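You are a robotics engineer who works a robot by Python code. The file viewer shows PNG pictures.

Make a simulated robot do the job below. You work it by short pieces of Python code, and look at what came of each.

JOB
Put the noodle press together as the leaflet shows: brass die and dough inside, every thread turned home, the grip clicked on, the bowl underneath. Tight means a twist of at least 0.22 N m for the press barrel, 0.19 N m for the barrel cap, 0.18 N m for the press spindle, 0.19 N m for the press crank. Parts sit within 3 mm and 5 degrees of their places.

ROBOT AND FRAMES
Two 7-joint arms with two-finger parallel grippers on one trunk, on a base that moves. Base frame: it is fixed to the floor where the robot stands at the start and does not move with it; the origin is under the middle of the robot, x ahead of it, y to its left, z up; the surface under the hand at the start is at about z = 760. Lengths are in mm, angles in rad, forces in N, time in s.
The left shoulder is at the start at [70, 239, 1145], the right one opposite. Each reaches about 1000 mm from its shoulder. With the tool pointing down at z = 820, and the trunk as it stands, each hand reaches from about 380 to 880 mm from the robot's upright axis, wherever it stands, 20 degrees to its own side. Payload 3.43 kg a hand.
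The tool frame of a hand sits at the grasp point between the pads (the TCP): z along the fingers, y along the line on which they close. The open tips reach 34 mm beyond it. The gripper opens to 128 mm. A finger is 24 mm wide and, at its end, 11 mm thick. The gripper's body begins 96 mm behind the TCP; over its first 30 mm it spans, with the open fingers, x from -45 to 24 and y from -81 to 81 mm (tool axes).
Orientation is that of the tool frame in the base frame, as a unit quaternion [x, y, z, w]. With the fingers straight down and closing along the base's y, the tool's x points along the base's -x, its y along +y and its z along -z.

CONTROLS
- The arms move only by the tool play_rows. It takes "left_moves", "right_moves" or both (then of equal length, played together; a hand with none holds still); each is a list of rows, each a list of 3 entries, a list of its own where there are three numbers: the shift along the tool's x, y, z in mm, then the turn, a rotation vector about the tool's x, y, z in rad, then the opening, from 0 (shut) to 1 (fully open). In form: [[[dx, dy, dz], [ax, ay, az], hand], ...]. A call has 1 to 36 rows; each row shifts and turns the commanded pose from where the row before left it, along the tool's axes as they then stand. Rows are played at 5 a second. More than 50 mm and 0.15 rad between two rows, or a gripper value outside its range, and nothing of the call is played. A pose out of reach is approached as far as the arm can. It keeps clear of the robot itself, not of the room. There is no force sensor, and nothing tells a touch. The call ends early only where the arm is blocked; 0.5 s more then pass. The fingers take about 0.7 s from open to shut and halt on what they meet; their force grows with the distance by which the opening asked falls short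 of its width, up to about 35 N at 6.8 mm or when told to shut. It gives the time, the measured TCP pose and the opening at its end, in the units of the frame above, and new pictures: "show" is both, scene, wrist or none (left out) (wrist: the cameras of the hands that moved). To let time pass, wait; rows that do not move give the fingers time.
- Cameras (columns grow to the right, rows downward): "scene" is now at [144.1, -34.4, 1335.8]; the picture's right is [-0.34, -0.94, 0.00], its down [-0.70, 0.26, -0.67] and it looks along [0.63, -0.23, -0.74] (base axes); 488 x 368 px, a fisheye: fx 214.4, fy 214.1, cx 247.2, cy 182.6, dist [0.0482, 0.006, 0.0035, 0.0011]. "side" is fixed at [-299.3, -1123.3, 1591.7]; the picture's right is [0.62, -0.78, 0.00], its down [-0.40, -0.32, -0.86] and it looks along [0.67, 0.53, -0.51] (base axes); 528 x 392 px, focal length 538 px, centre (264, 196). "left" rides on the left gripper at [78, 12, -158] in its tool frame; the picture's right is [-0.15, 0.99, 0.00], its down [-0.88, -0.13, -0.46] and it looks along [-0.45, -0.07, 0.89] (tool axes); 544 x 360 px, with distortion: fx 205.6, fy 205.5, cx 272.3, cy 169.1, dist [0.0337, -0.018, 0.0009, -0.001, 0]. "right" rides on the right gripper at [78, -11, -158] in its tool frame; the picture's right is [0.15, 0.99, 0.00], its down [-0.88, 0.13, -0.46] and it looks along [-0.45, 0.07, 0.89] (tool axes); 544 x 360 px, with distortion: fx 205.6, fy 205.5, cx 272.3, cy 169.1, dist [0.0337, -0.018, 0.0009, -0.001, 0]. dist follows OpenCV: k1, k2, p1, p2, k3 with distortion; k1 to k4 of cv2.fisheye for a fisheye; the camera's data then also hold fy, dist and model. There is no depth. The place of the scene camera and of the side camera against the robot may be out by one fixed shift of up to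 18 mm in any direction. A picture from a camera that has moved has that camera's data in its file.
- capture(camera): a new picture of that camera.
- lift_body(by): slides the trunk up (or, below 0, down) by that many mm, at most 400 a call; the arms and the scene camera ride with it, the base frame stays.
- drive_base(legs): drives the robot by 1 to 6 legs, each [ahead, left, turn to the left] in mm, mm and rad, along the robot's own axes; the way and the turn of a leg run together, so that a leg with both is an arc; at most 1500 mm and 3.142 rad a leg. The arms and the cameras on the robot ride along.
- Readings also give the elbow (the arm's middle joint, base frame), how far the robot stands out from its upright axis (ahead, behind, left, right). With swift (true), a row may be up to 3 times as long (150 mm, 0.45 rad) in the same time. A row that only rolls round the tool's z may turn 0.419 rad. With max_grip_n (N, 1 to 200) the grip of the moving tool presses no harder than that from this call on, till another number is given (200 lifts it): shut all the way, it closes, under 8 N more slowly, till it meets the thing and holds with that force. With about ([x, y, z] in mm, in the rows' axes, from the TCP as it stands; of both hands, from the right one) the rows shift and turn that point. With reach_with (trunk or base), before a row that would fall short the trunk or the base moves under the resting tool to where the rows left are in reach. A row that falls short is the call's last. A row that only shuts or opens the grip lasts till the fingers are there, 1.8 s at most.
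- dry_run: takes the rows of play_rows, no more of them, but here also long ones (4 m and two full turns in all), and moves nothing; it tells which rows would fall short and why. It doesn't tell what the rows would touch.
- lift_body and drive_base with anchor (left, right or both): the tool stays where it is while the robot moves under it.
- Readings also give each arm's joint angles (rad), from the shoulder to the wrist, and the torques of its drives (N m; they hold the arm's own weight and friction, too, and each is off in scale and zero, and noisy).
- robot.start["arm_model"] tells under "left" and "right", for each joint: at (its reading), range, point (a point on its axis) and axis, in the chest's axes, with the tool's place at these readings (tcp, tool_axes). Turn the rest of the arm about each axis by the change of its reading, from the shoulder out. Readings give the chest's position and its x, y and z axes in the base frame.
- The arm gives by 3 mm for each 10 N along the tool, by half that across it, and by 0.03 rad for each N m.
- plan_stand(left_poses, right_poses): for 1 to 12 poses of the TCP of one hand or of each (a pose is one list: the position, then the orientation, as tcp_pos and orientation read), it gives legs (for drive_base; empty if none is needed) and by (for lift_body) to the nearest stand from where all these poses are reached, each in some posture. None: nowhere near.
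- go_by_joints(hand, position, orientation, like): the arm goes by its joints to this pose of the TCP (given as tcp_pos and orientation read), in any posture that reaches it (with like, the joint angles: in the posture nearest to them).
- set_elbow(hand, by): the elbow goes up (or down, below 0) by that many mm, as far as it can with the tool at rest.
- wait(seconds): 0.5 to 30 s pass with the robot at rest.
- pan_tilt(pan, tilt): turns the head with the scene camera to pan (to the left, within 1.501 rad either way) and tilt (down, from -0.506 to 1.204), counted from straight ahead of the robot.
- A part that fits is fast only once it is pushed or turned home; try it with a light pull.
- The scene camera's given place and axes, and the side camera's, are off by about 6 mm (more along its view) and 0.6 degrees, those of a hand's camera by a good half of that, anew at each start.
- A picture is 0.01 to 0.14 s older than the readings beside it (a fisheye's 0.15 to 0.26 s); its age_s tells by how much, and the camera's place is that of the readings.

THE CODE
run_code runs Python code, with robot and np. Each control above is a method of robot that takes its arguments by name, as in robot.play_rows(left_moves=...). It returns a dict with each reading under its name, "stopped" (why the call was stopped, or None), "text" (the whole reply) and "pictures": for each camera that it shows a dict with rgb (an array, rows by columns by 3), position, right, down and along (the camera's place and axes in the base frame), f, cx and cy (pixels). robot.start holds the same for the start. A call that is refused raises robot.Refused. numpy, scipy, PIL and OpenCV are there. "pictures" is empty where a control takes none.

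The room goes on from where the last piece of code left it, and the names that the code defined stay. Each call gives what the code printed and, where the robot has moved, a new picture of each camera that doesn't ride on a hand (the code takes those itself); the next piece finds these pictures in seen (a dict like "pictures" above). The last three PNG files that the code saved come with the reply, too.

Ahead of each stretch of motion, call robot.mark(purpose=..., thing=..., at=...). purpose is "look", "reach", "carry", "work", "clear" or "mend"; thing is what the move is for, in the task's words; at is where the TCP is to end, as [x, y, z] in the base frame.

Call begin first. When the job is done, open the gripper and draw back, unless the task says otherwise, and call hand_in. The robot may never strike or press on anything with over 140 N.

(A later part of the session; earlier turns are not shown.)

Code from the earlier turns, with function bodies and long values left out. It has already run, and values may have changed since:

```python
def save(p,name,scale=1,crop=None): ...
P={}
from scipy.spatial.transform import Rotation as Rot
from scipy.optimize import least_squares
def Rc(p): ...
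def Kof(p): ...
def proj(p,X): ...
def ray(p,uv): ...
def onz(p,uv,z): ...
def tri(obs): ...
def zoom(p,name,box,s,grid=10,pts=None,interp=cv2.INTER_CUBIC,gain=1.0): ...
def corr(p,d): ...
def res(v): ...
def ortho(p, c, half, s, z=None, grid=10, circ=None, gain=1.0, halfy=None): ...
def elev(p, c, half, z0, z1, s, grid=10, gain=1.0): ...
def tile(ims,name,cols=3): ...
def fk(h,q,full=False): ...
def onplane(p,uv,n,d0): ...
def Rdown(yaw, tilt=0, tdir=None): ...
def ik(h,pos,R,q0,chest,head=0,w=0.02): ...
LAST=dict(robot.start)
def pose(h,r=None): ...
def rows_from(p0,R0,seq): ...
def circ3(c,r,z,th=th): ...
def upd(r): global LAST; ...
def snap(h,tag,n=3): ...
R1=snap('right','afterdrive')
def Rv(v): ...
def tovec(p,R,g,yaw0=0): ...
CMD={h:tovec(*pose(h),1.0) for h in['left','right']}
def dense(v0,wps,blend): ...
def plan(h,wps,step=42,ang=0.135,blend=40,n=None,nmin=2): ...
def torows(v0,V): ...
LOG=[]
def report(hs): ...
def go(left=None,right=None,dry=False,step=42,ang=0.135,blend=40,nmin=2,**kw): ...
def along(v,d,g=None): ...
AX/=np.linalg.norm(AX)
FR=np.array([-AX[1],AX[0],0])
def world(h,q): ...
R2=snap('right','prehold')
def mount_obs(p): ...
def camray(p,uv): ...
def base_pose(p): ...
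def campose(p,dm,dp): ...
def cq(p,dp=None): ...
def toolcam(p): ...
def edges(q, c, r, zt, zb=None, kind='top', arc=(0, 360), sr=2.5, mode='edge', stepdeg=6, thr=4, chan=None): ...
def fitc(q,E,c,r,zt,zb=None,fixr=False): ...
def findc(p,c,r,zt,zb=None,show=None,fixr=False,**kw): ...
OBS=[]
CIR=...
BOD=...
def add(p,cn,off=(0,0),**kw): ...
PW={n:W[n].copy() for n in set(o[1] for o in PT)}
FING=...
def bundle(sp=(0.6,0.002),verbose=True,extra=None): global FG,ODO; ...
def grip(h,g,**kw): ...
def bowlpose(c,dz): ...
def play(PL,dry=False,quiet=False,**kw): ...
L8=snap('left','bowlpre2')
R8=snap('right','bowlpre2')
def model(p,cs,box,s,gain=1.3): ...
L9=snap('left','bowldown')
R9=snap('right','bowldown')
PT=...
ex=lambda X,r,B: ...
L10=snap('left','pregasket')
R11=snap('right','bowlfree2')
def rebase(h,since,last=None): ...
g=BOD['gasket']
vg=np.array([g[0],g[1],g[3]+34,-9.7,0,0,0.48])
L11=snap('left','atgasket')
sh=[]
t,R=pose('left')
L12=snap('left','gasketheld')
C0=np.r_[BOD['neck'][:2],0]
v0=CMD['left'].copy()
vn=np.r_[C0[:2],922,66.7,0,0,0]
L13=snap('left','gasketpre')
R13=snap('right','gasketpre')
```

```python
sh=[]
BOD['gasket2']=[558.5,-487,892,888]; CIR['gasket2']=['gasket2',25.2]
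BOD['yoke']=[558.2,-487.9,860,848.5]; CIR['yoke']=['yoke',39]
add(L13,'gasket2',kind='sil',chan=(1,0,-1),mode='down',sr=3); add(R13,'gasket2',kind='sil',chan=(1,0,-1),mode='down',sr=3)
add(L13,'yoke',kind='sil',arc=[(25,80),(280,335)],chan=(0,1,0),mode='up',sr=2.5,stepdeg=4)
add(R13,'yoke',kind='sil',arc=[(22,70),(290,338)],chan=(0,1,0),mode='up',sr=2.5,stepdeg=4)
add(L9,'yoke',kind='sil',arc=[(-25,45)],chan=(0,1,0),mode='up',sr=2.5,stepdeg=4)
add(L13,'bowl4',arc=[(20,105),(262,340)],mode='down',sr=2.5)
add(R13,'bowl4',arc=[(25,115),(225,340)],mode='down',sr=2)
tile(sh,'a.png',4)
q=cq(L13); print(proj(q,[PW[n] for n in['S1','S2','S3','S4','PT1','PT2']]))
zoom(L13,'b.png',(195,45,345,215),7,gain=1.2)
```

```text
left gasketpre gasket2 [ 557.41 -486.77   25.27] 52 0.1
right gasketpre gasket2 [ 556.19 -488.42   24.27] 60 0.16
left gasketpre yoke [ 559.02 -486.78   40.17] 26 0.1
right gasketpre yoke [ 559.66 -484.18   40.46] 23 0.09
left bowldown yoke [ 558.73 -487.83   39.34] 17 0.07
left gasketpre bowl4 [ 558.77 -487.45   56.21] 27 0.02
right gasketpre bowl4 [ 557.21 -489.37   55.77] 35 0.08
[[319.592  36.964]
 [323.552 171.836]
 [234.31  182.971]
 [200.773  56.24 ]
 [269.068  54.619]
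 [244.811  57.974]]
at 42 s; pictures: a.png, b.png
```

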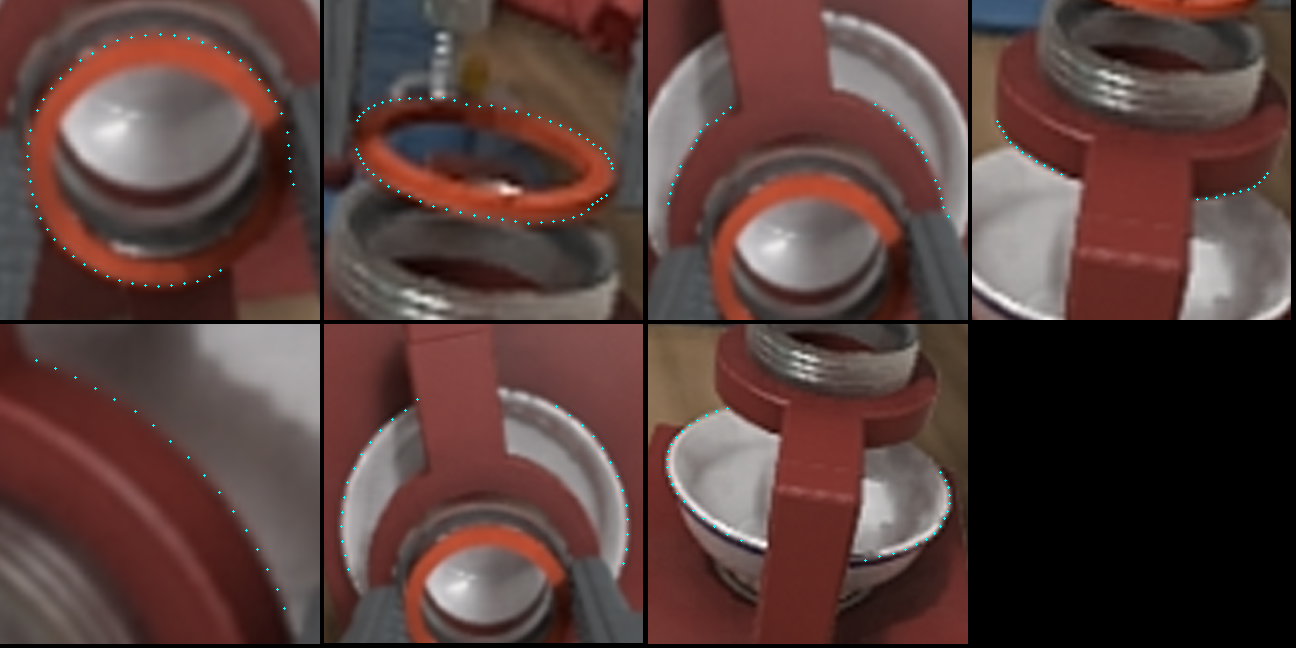

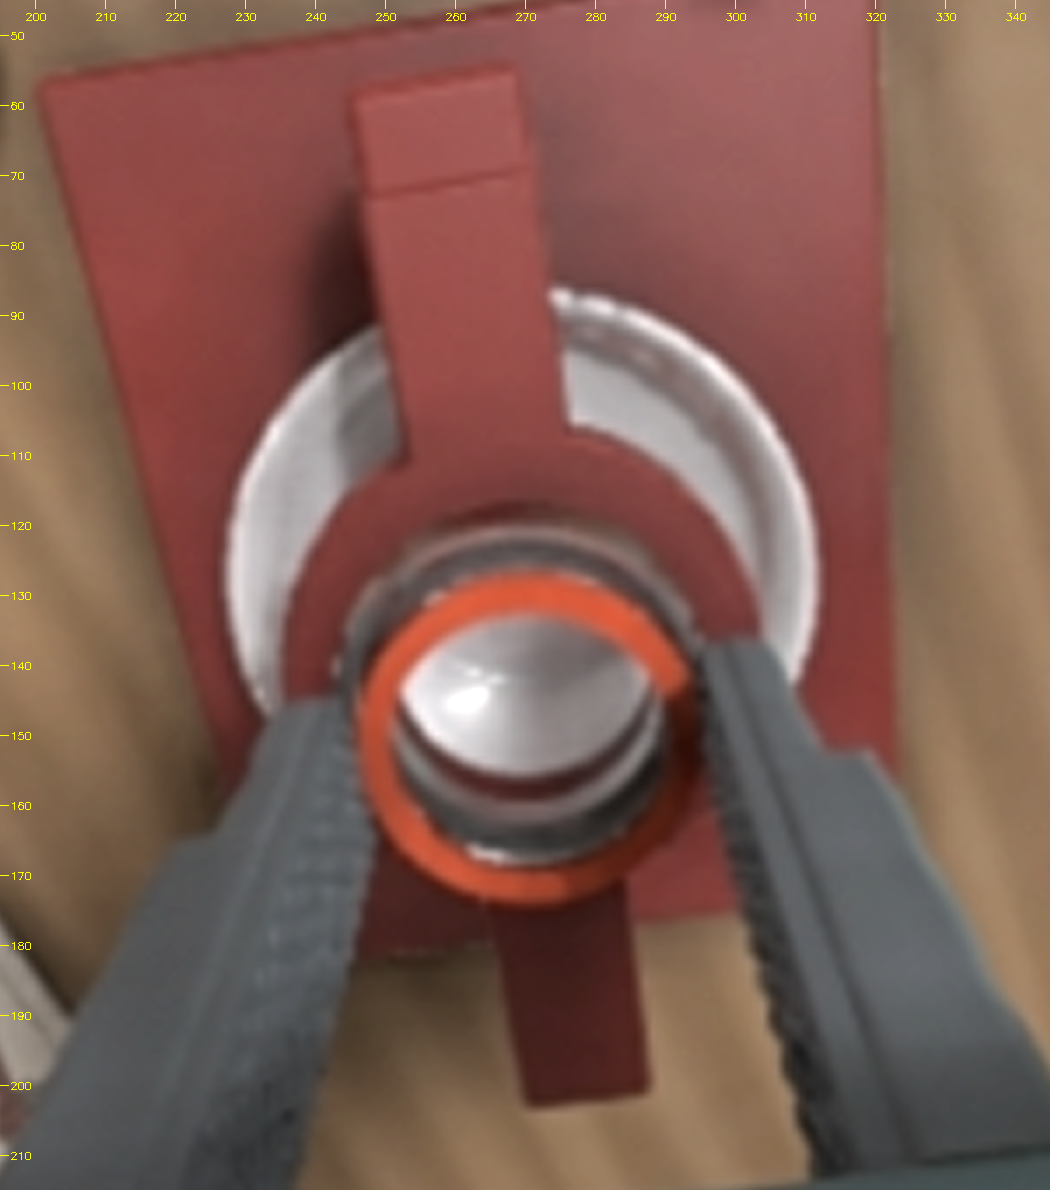

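```python
for n,uv in dict(S4=(200.7,56.5),PT1=(268.7,53.8),PT2=(245,58),PT3=(287.8,201.3),PT4=(269.7,203.3)).items(): PT.append((L13,n,uv,0.5))
for p,a,b in [(L8,(168.3,227.3),(154,224.5)),(R1,(420.2,202.5),(413.7,210.3)),(P['right'],(265.5,176.3),(260,184.3))]: PT+=[(p,'PT3',a,0.7),(p,'PT4',b,0.7)]
for n,uv in dict(S1=(207,164.8),S4=(325.2,181),PT1=(266,109),PT2=(289,112)).items(): PT.append((R13,n,uv,0.6))
PW['PT3']=np.r_[(C0+AX*87+FR*12)[:2],860]; PW['PT4']=np.r_[(C0+AX*87-FR*12)[:2],860]
BOD['gasket2'][3]=BOD['gasket2'][2]-2.8; BOD['gasket'][3]=BOD['gasket'][2]-2.8
ex0=ex
ex=lambda X,r,B:[*ex0(X,r,B),(r['bowl4']-r['bowl'])/0.1,*((B['yoke']-B['ring'])[:2]/0.2),*(((X['PT1']+X['PT2']+X['PT3']+X['PT4'])/4-B['yoke'])[:2]/0.4),(X['PT1'][2]-X['PT3'][2])/0.3,(X['PT2'][2]-X['PT4'][2])/0.3,(X['PT1'][2]-X['PT2'][2])/0.3,(B['bowl4'][2]-X['S1'][2]-B['bowl1'][2]+X['A'][2])/0.7]
bundle(sp=(0.8,0.002),extra=ex)
```

```text
cost 141.7 finger [11.553  0.861 33.074] odo [ 0.569  1.267 -0.001]
left [ 2.42  1.98 -6.94] [ 0.1 -1.9  1.5]
right [ 1.43 -0.99 -8.1 ] [ 6.4  4.1 -2. ]
scene [-0.17 10.45 -4.24] [ 5.6 -1.1 -5.7]
side [-6.04  6.36  2.01] [ 2.4 -2.2 -1.9]
   left start [1.1 0.8 0.5] [-1.5 -0.1 -0.3]
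   right start [-0.2  0.7  0.1] [-0.2  0.6 -1.2]
   scene start [ 0.5  1.1 -0. ] [ 0.2  0.1 -1.2]
   side start [-0.  0. -0.] [-0.  0. -0.]
   left afterdrive [0.1 0.7 0.6] [ 1.2 -0.5 -0.6]
   right afterdrive [ 0.2  0.5 -0. ] [-0.2  0.5  0.7]
   right prehold [ 0.1 -0.1 -0.3] [-0.4  0.2 -0.8]
   left prebowl [-0.1 -0.3 -0.6] [ 0.5  0.5 -1. ]
   left atbowl [ 0.2 -0.3  0.1] [-0.2  0.1 -0.3]
   left prebowl2 [-0.8 -1.1 -0.2] [-0.8  0.4 -0. ]
   left atbowl2 [-0.4  0.3 -0. ] [-0.1 -0.2  0.7]
   left bowlpre [0.3 0.4 0.2] [-0.2 -0.1 -0.4]
   left bowlpre2 [ 0.4  0.4 -0.2] [1.  0.9 0.6]
   right bowlpre2 [-0.1 -0.4 -0.3] [-0.3  0.7 -0. ]
   left bowldown [-0.3  0.6  0.4] [-0.2  0.1  0.4]
   right bowldown [ 0.2  0.1 -0.5] [-0.3  1.2 -0.3]
   left pregasket [ 0.2 -0.3  0.4] [-0.8 -0.1 -0.6]
   left atgasket [-0.3 -0.   0.5] [-0.1 -0.1 -0. ]
   left gasketpre [-0.1  0.  -0.5] [-0.4  0.1  0. ]
   right gasketpre [ 0.2 -0.4 -0.1] [-0.4 -0.3 -0.3]
{'A': [439.0, -187.7, 766.8], 'B': [513.1, 244.5, 766.8], 'D': [730.3, -237.5, 766.8], 'PT1': [512.2, -562.3, 860.6], 'PT2': [533.7, -571.8, 860.6], 'PT3': [582.4, -403.6, 860.6], 'PT4': [604.7, -413.4, 860.6], 'S1': [446.5, -546.8, 774.1], 'S2': [525.8, -365.7, 773.9], 'S3': [669.7, -429.2, 774.1], 'S4': [589.8, -609.9, 774.1], 'captop': [718.0, -113.0, 802.1], 'crankhub': [638.2, -100.7, 782.0], 'crankpin': [637.5, -170.4, 802.0], 'doughtop': [732.4, 174.6, 841.1], 'griptop': [523.0, -58.3, 807.5], 'neck': [558.3, -487.8, 872.5], 'ringc': [558.3, -487.8, 774.9], 'spintop': [679.9, -179.7, 853.7]}
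{'barrel': [550.5, -131.3, 879.5], 'bowl': [675.3, 64.0, 810.0], 'bowl1': [624.3, 114.2, 810.0], 'bowl2': [466.5, -448.0, 827.6], 'bowl3': [557.4, -486.8, 821.7], 'bowl4': [558.8, -487.2, 816.8], 'die': [626.8, 189.5, 772.8], 'gasket': [527.0, 19.9, 779.7], 'gasket2': [557.4, -486.6, 890.6], 'gdie': [548.8, 102.4, 781.1], 'neck': [558.4, -487.7, 875.2], 'ring': [558.3, -487.8, 774.9], 'yoke': [558.3, -487.7, 861.2]}
{'barrelO': 25.82, 'bowl': 56.52, 'bowl1': 56.51, 'bowl2': 56.56, 'bowl3': 56.52, 'bowl4': 56.49, 'die': 24.97, 'gasket2': 25.47, 'gasketO': 25.55, 'gdie': 25.13, 'neckO': 29.31, 'ring': 34.44, 'yoke': 39.63}
   res ('left', 'start', 'S2') [-1.47  0.21]
   res ('right', 'afterdrive', 'S4') [0.1 1.2]
   res ('right', 'afterdrive', 'spintop') [-0.19 -0.96]
   res ('left', 'bowldown', 'PT1') [ 0.24 -1.07]
   res ('left', 'bowldown', 'neckO') [0.06 0.31]
at 42 s; pictures: none, as the robot has not moved
```

```python
v=CMD['left']+[0.95,-1.15,-12,0,0,0,0]
robot.mark(purpose='carry',thing='gasket',at=v[:3].round().tolist())
go(left=[v],step=8)
L14=snap('left','gasketdown'); R14=snap('right','gasketdown')
def rel(pL,pR,part,r,zt,th,kw,kwR=None,show=None):
    out=[]
    for p,k,arcY in [(pL,kw,[(25,80),(280,335)]),(pR,kwR or kw,[(22,70),(290,338)])]:
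        if p is None: continue
        a=findc(p,C0,r,zt,zt-th,show=show,fixr=True,**k)[1]
        y=findc(p,C0,39.63,861.2,849.7,kind='sil',arc=arcY,chan=(0,1,0),mode='up',sr=2.5,stepdeg=4,fixr=True,show=show)[1]
        d=np.r_[a[:2]-y[:2],0]; print(p['cam'],part,a[:2].round(2),'yoke',y[:2].round(2),'diff',d[:2].round(2),'FR',(d@FR).round(2),'AX',(d@AX).round(2)); out.append(d)
    return out
C0=np.array([558.35,-487.75,0]); sh=[]
rel(L14,R14,'gasket',25.4,878.6,2.8,dict(kind='sil',chan=(1,0,-1),mode='down',sr=2),show=sh)
tile([zoom(L14,None,(230,110,310,190),9,gain=1.2),zoom(R14,None,(245,35,325,105),9,gain=1.2)],'a.png',2)
```

```text
left cmd [ 559.16 -489.01  910.     66.7     0.      0.      0.  ] err [ 0.34  0.81  0.   -0.11  0.    0.41] w 50.4 
   q [ 1.55 -0.02 -1.55  1.38 -1.6   1.59 -0.41] tau [27.06, 0.47, 8.37, 1.82, 0.07, -0.34, -0.4] chestz 1149.7 t 43.0
left gasket [ 558.5 -488.7] yoke [ 558.6  -488.99] diff [-0.1   0.29] FR 0.21 AX 0.23
right gasket [ 559.48 -483.79] yoke [ 558.24 -486.99] diff [1.24 3.2 ] FR 0.13 AX 3.43
at 43 s; pictures: scene, side, a.png
```

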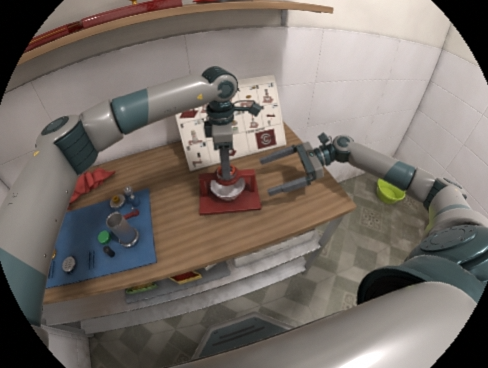

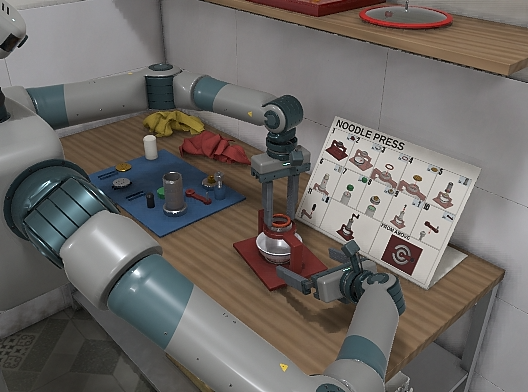

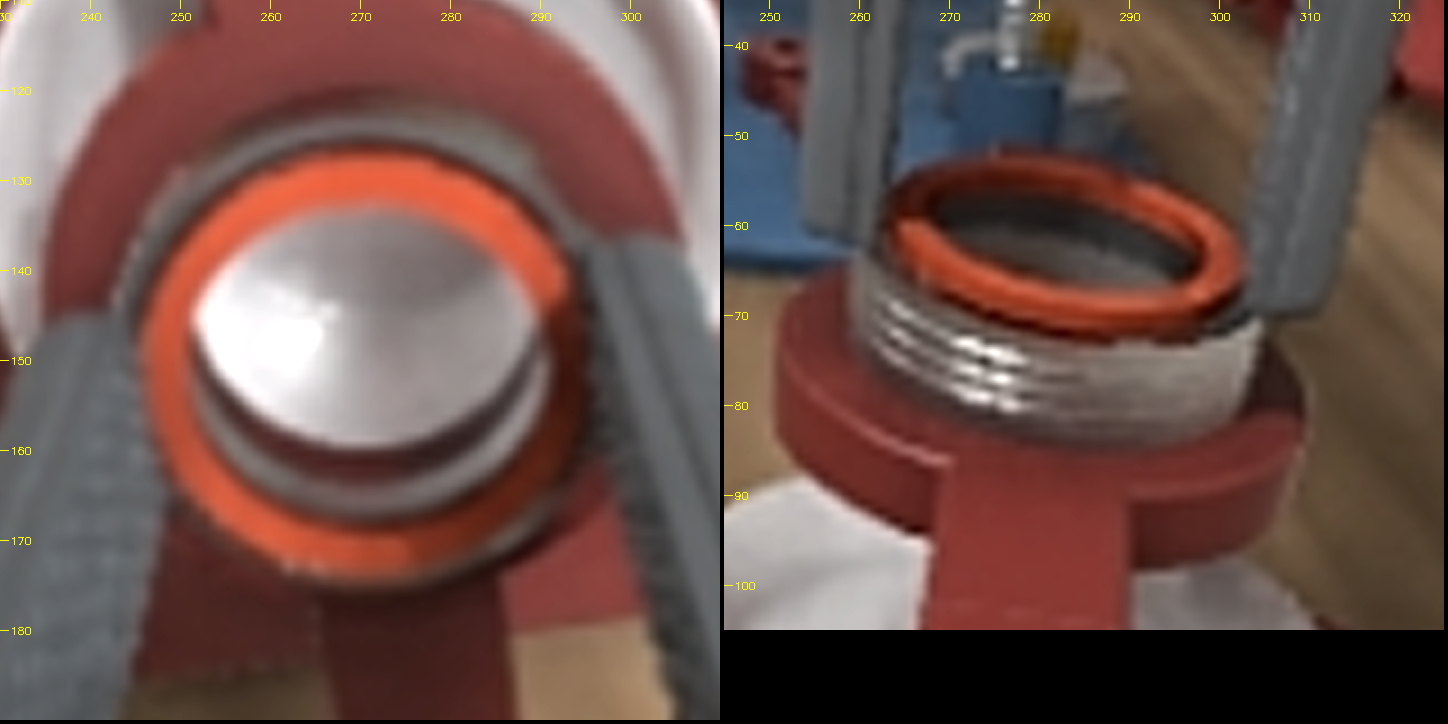

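```python
v=CMD['left']+[0.25,0.15,-2,0,0,0,0]
go(left=[v],quiet=True)
robot.mark(purpose='clear',thing='gasket',at=(v[:3]+[0,0,30]).round().tolist())
grip('left',0.48)
L15=snap('left','gasketin'); R15=snap('right','gasketin')
tile([zoom(L15,None,(230,110,310,190),9,gain=1.2),zoom(R15,None,(245,35,325,105),9,gain=1.2)],'a.png',2)
```

```text
left cmd [ 559.41 -488.86  908.     66.7     0.      0.      0.48] err [-0.61 -0.24 -0.6  -0.11  0.07  0.32] w 61.3 
   q [ 1.55 -0.02 -1.55  1.38 -1.6   1.59 -0.41] tau [27.98, -0.89, 8.77, 1.63, 0.27, -0.22, -0.25] chestz 1149.6 t 44.4
at 44 s; pictures: scene, side, a.png
```

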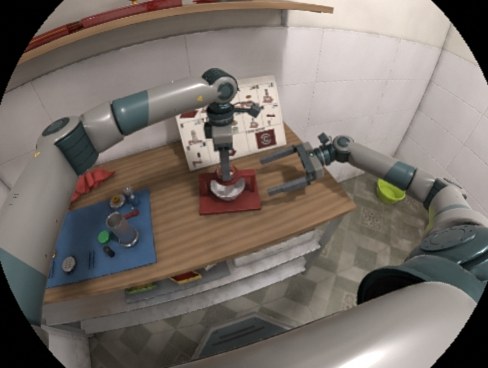

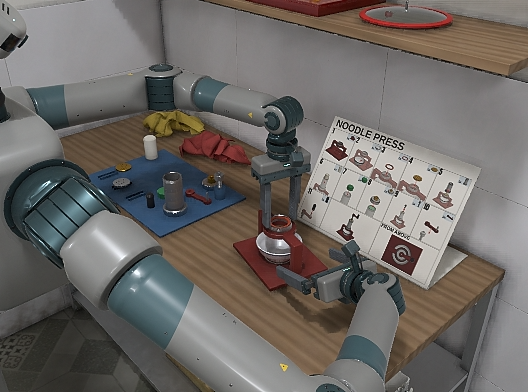

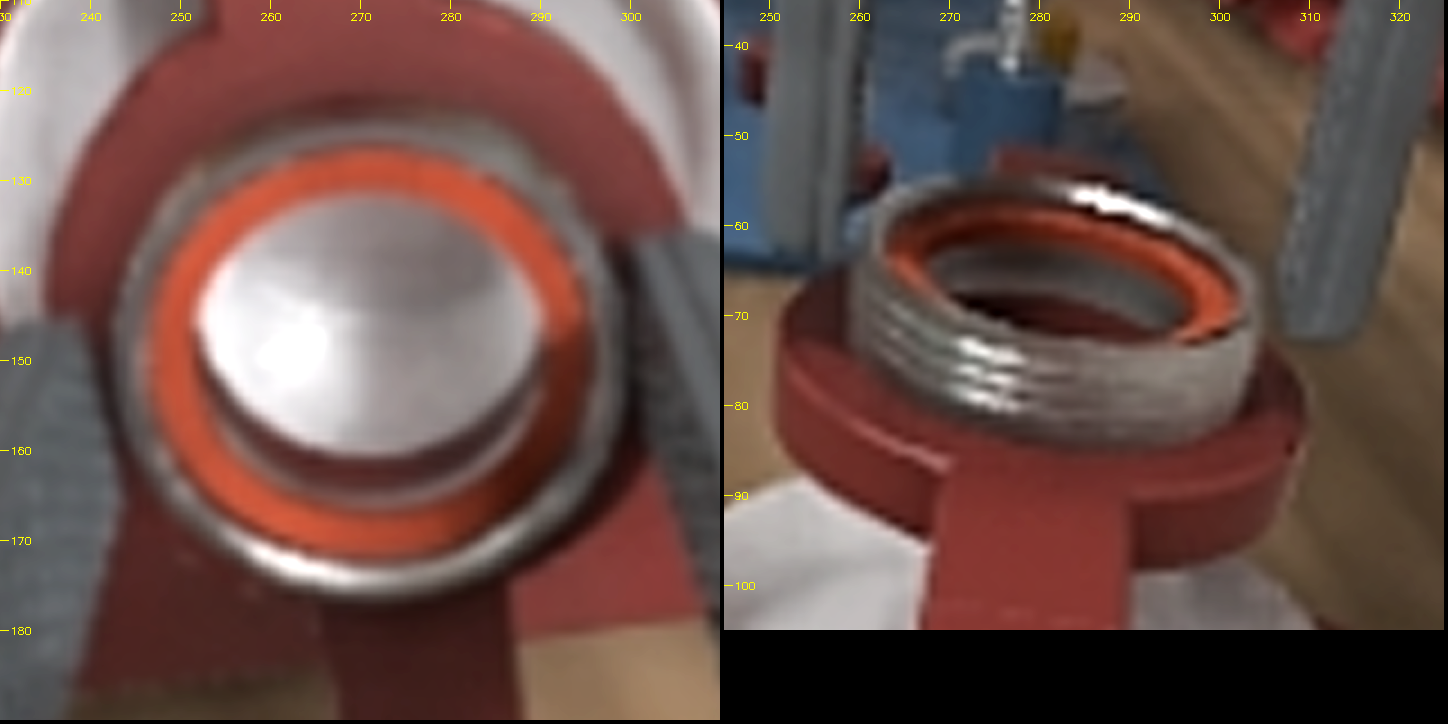

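```python
vd=np.array([626.8,189.5,836,10,0,0,0.52])
robot.mark(purpose='reach',thing='brass die',at=[627,190,802])
v0=CMD['left'].copy()
go(left=[v0+[0,0,42,0,0,0,0],np.array([570,-100,955,38,0,0,0.52]),np.array([620,170,900,12,0,0,0.52]),vd],blend=60)
L16=snap('left','predie'); sh=[]
add(L16,'die',arc=(70,290),chan=(1,0,-1),mode='down',sr=3); add(L16,'gdie',arc=[(70,290)],chan=(1,0,0),mode='down',sr=3)
save(L16,'a.png',2); tile(sh,'b.png')
print(proj(cq(L16),[PW['B']]))
```

```text
left cmd [626.8  189.5  836.    10.     0.     0.     0.52] err [ 1.    0.1  -0.9   0.1   0.12 -0.1 ] w 66.1 
   q [ 1.41  1.29 -1.57  1.67 -1.63  1.42 -2.41] tau [16.29, 2.72, 8.87, 2.45, 0.08, -0.31, -0.3] chestz 1147.9 t 49.5
left predie die [626.89 188.76  25.18] 37 0.11
left predie gdie [549.42 101.76  24.82] 37 0.1
[[333.077  24.661]]
at 50 s; pictures: scene, side, a.png, b.png
```

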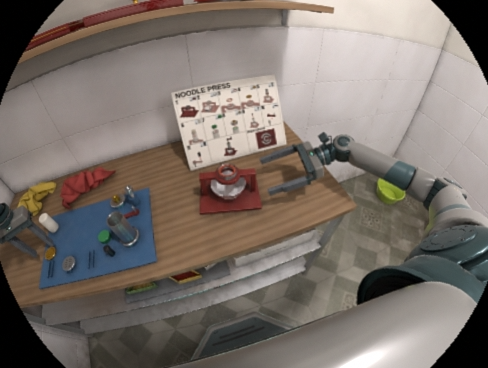

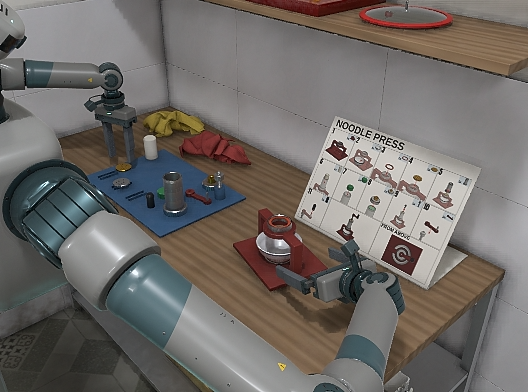

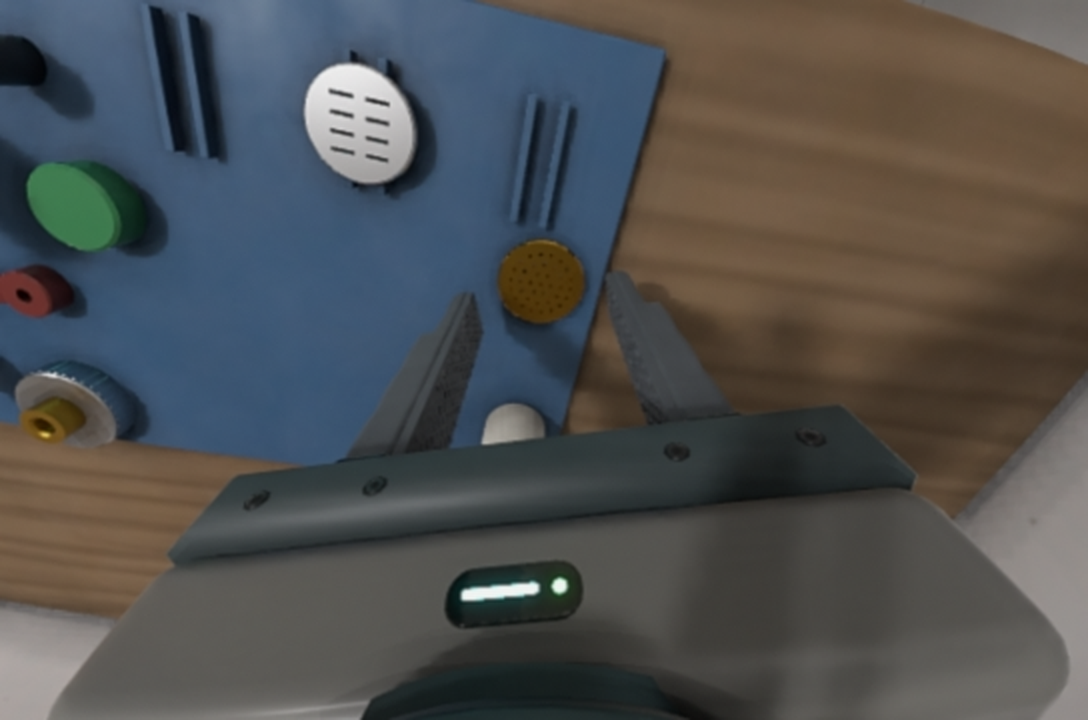

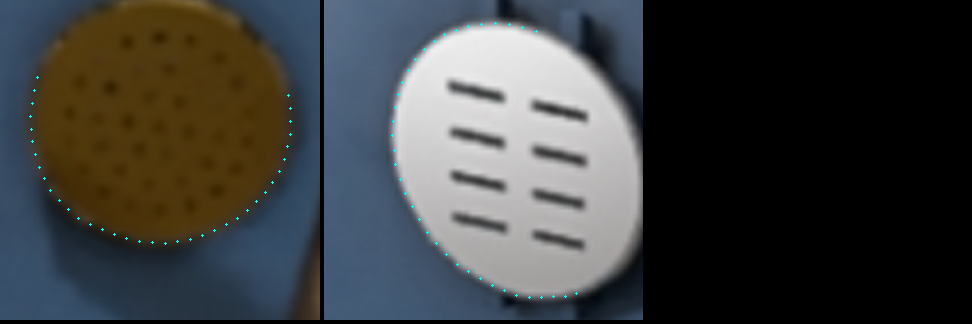

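```python
vd=np.array([626.3,189.0,802.6,10,0,0,0.48])
go(left=[vd],step=13)
L17=snap('left','atdie'); sh=[]
add(L17,'die',arc=(70,290),chan=(1,0,-1),mode='down',sr=3); add(L17,'gdie',arc=[(70,290)],chan=(1,0,0),mode='down',sr=3)
t,R=pose('left'); print('tool',R.T@(np.array(BOD['die'][:3])-t))
grip('left',0,max_grip_n=15)
L18=snap('left','dieheld')
tile([zoom(L17,None,(215,105,335,200),6,gain=1.4),zoom(L18,None,(215,105,335,200),6,gain=1.4)],'a.png',2)
zoom(L16,'b.png',(0,70,100,235),6,gain=1.3)
```

```text
left cmd [626.3  189.   802.6   10.     0.     0.     0.48] err [ 1.2   0.3   0.4   0.1  -0.11 -0.01] w 61.8 
   q [ 1.35  1.28 -1.58  1.65 -1.65  1.36 -2.41] tau [16.32, 4.51, 9.1, 2.36, 0.08, -0.13, -0.36] chestz 1147.9 t 51.3
left atdie die [627.62 189.61  25.27] 37 0.1
left atdie gdie [549.65 102.28  24.84] 37 0.1
tool [ 0.631  0.343 30.189]
left cmd [626.3 189.  802.6  10.    0.    0.    0. ] err [-0.8  -0.6  -0.7   0.1  -0.11 -0.01] w 50.1 
   q [ 1.35  1.28 -1.58  1.65 -1.65  1.36 -2.42] tau [15.65, 4.63, 7.91, 1.51, 0.13, -0.15, -0.27] chestz 1147.9 t 52.3
at 52 s; pictures: scene, side, a.png, b.png
```

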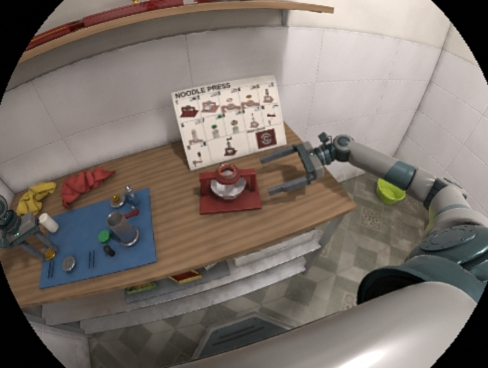

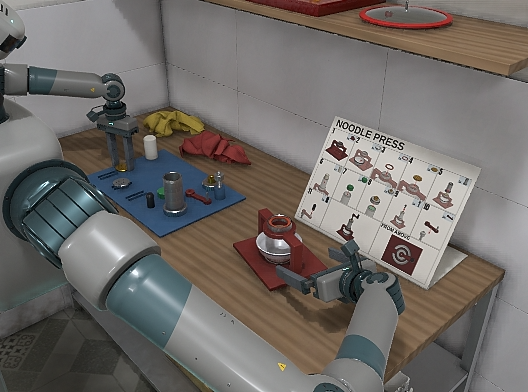

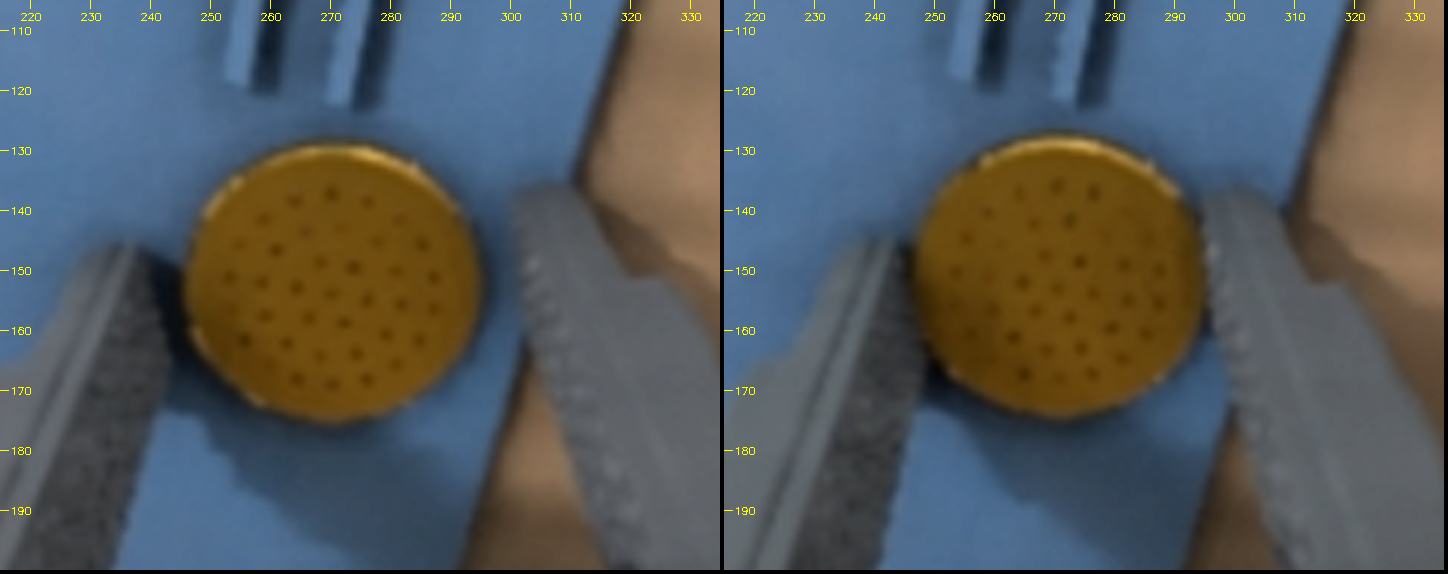

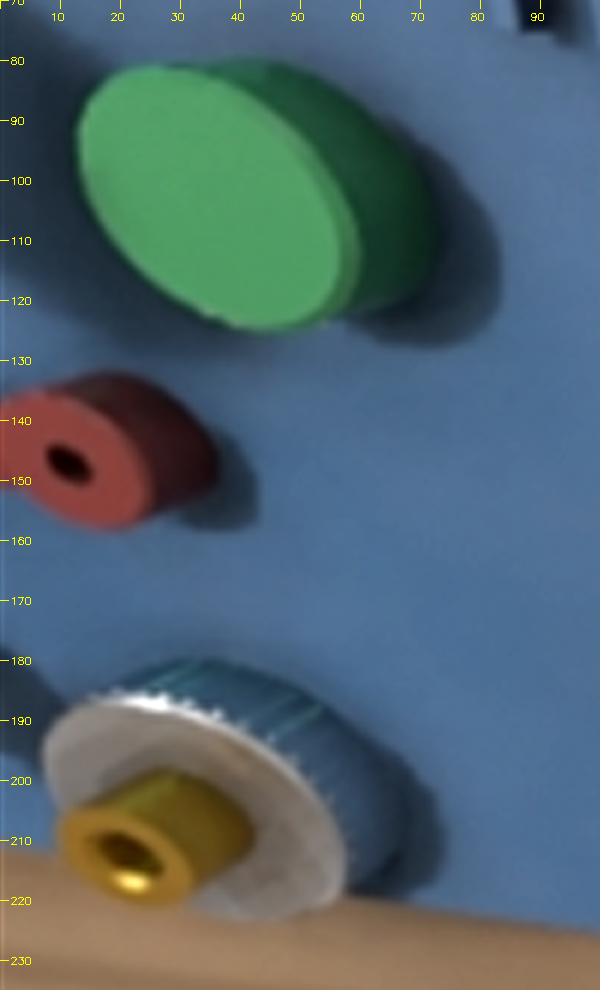

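```python
v0=CMD['left'].copy(); vn=np.array([559.2,-489.0,918,66.7,0,0,0])
robot.mark(purpose='carry',thing='brass die',at=[559,-489,907])
go(left=[v0+[0,0,70,0,0,0,0],np.array([595,-20,950,28,0,0,0]),np.array([562,-440,950,62,0,0,0]),vn],blend=60)
L19=snap('left','diepre'); R19=snap('right','diepre'); sh=[]
kwd=dict(kind='sil',chan=(1,0.5,-1.5),mode='down',sr=2.5)
rel(L19,R19,'die',25,888,4.5,kwd,show=sh)
tile([zoom(L19,None,(230,110,310,190),9,gain=1.2),zoom(R19,None,(245,35,325,105),9,gain=1.2)],'a.png',2); tile(sh,'b.png',4)
```

```text
left cmd [ 559.2 -489.   918.    66.7    0.     0.     0. ] err [ 0.3   0.7   1.1   0.04 -0.03  0.25] w 50.1 
   q [ 1.55 -0.02 -1.53  1.38 -1.6   1.61 -0.41] tau [26.83, -0.38, 8.43, 1.69, 0.25, -0.18, -0.36] chestz 1153.5 t 57.5
left die [ 559.35 -487.33] yoke [ 558.37 -487.94] diff [0.98 0.62] FR -0.66 AX 0.95
right die [ 561.62 -484.2 ] yoke [ 558.87 -487.91] diff [2.75 3.71] FR -1.06 AX 4.5
at 58 s; pictures: scene, side, a.png, b.png
```

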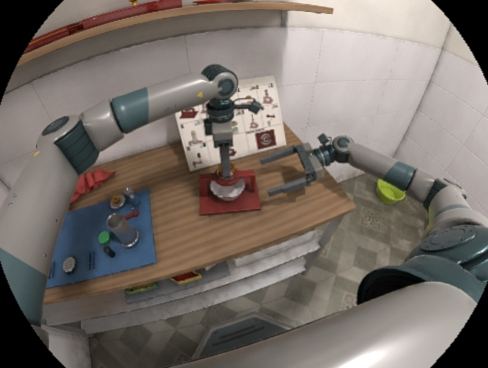

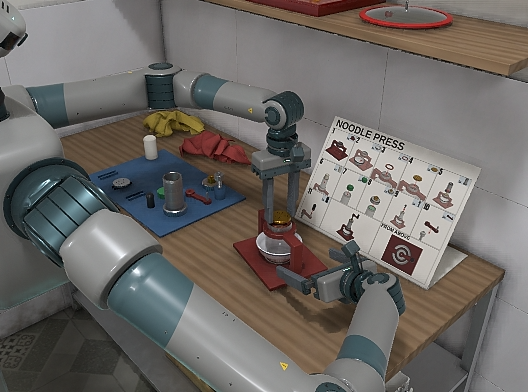

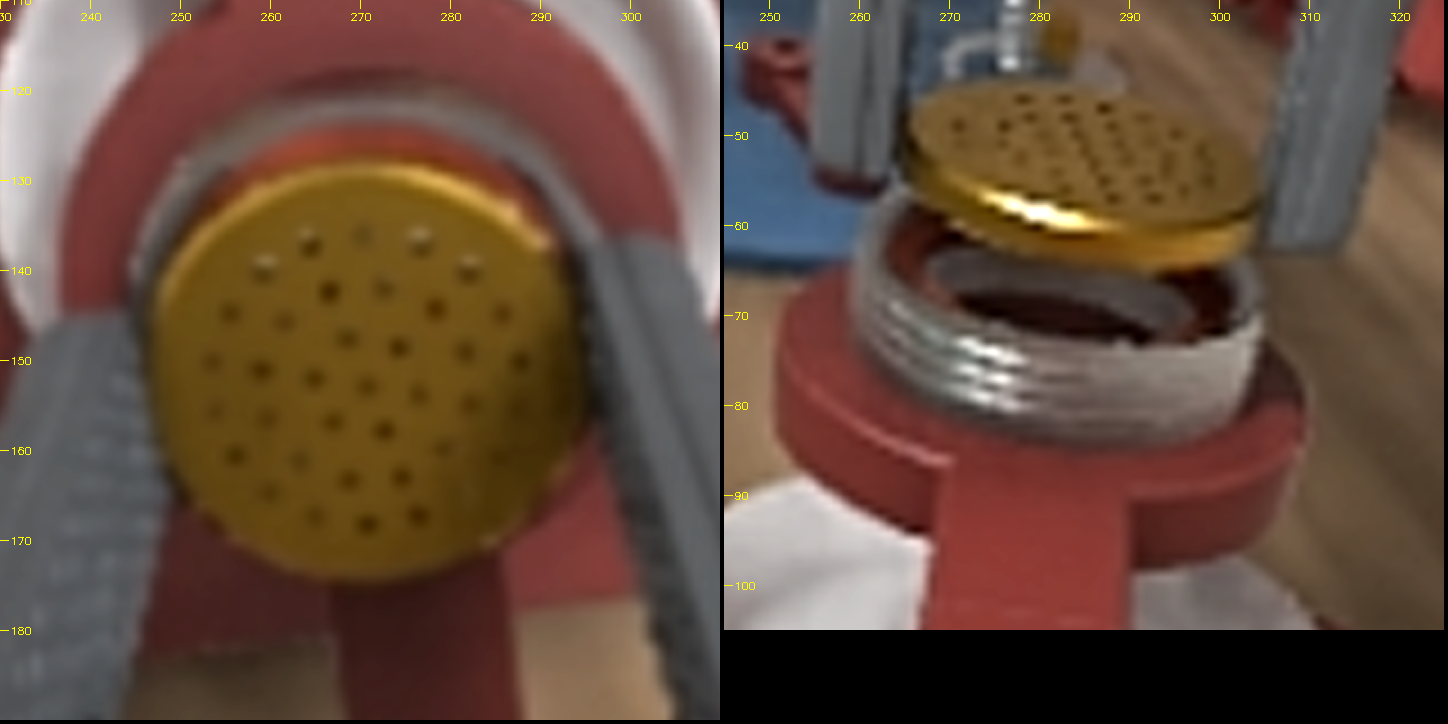

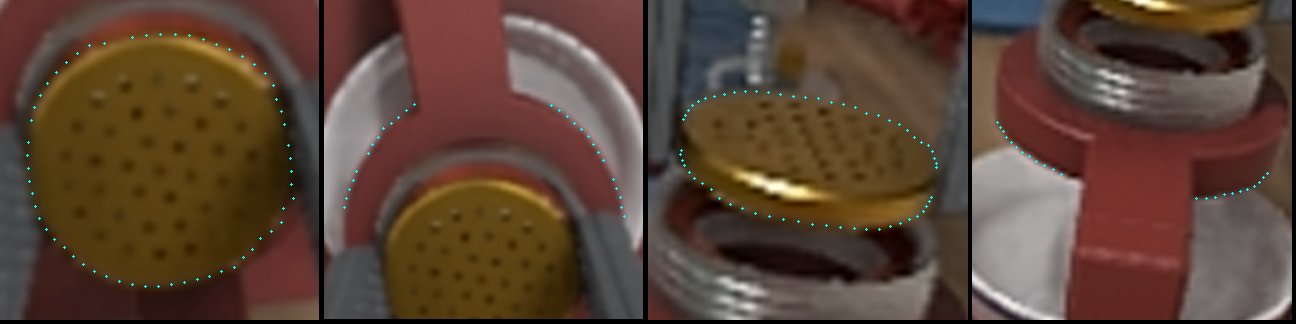

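```python
v=CMD['left']+[-0.85,-0.05,-10.6,0,0,0,0]
go(left=[v],step=8)
L20=snap('left','diedown'); R20=snap('right','diedown')
d=rel(L20,R20,'die',25,879,4.6,kwd)
dz=(d[1]@AX-d[0]@AX)/2.4; a=d[0]@AX-0.4*dz; f=(d[0]@FR+d[1]@FR)/2; print(dz,a,f)
ims=[zoom(L20,None,(230,110,310,190),7,gain=1.2),zoom(R20,None,(245,35,325,105),7,gain=1.2)]
if np.hypot(a,f)<0.7:
    robot.mark(purpose='clear',thing='brass die',at=(v[:3]+[0,0,30]).round().tolist())
    grip('left',0.48)
    L21=snap('left','diein'); R21=snap('right','diein')
    ims+=[zoom(L21,None,(230,110,310,190),7,gain=1.2),zoom(R21,None,(245,35,325,105),7,gain=1.2)]
tile(ims,'a.png',2)
```

```text
left cmd [ 558.35 -489.05  907.4    66.7     0.      0.      0.  ] err [ 0.05  0.55  2.9   0.14 -0.03  0.25] w 50.1 
   q [ 1.54 -0.02 -1.54  1.38 -1.61  1.6  -0.4 ] tau [25.06, -0.68, 7.61, 1.9, 0.52, -0.55, -0.45] chestz 1153.6 t 58.4
left die [ 558.21 -487.  ] yoke [ 558.42 -487.18] diff [-0.21  0.17] FR 0.26 AX 0.08
right die [ 560.12 -485.21] yoke [ 559.   -487.63] diff [1.12 2.43] FR -0.07 AX 2.67
1.0829784293472176 -0.35746960653182713 0.09206121345223459
left cmd [ 558.35 -489.05  907.4    66.7     0.      0.      0.48] err [-0.15 -0.45  1.3   0.14 -0.03  0.25] w 61.1 
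   q [ 1.54 -0.02 -1.54  1.38 -1.61  1.6  -0.4 ] tau [27.27, -1.55, 8.72, 2.07, 0.2, -0.25, -0.35] chestz 1153.5 t 59.3
at 59 s; pictures: scene, side, a.png
```

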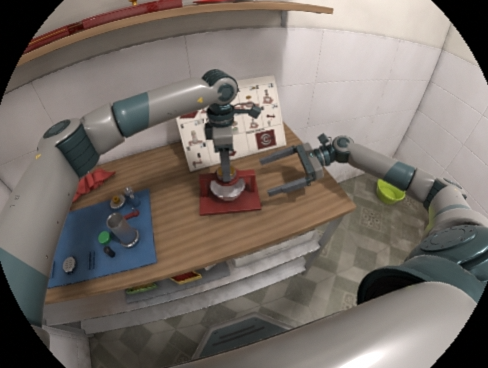

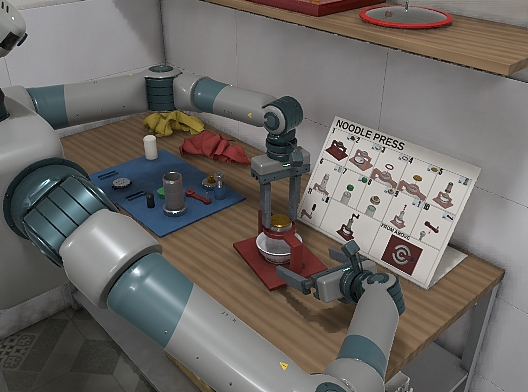

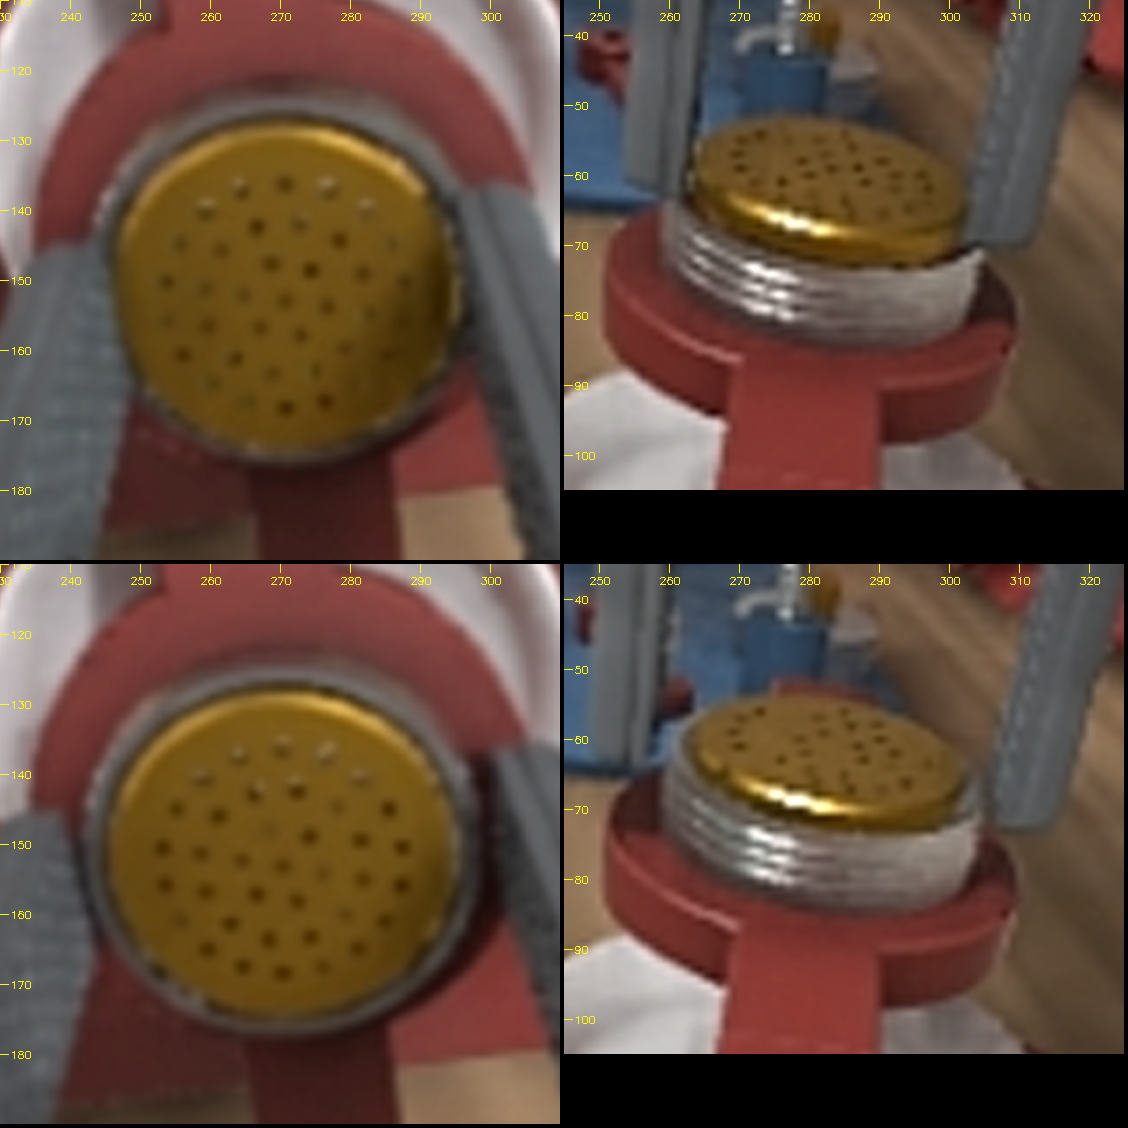

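```python
rebase('left',22)
AX=np.array([np.cos(np.radians(66.2)),np.sin(np.radians(66.2)),0]); FR=np.array([-AX[1],AX[0],0])
# where the right hand really stands, from the fitted pictures
ps=[p for p in (R2,R8,R9,R13)]
tR=np.mean([p['bp'][0]+p['dp'][:3] for p in ps],0); RR=Rot.from_matrix([Rot.from_rotvec(p['dp'][3:]).as_matrix()@p['bp'][1] for p in ps]).mean().as_matrix()
CMD['right']=tovec(tR,RR,1.0,-113); print(CMD['right'])
vh=np.r_[C0-AX*69+[0,0,822],-113.8,70*AX[:2],0.34]; vh=along(vh,[0,0,-34]); print(vh)
bx=np.array([550.5,-131.5])
vbp=np.r_[bx,935,160,0,0,0.6]
v0=CMD['left'].copy()
robot.mark(purpose='reach',thing='press barrel',at=[550,-131,869])
wl=[v0+[0,0,45,0,0,0,0],np.r_[552,-190,960,150,0,0,0.6],vbp]
N=len(plan('left',wl,blend=50))
vm=along(vh,[0,0,-22]); 
play({'left':plan('left',wl,blend=50,n=N),'right':plan('right',[vm,vh],blend=10,n=N)})
L22=snap('left','prebarrel'); R22=snap('right','athold')
save(L22,'a.png',2); save(R22,'b.png',2)
```

```text
offset [ 0.28  0.1  -0.11] [ 0.03  0.01 -0.01] n 16 res mm [[0.7, -0.0, -1.1], [0.9, 0.2, 0.2], [-1.1, -0.7, -0.9], [0.0, 0.6, 1.2], [-0.2, 0.5, 3.0], [-0.4, -0.5, 1.4]]
[ 498.65  -625.184  846.296 -113.068   27.489   64.377    1.   ]
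[ 517.612 -580.115  833.629 -113.8     28.248   64.047    0.34 ]
left cmd [ 550.5 -131.5  935.   160.     0.     0.     0.6] err [-1.4   2.1   1.8  -0.15  0.   -0.  ] w 76.8 
   q [ 1.55  0.82 -1.47  2.09 -1.54  1.65  1.09] tau [21.45, -0.23, 8.18, 1.95, 0.13, -0.32, -0.5] chestz 1150.4 t 63.3
right cmd [ 517.61 -580.11  833.63 -113.8    28.25   64.05    0.34] err [-0.51  0.01 -0.23 -0.33  0.36  0.  ] w 44.0 
   q [ 0.52  1.04 -0.78  1.78  2.23 -0.79  1.82] tau [15.24, 15.14, 8.88, 1.76, 0.68, 0.49, -0.18] chestz 1150.4 t 63.3
at 63 s; pictures: scene, side, a.png, b.png
```

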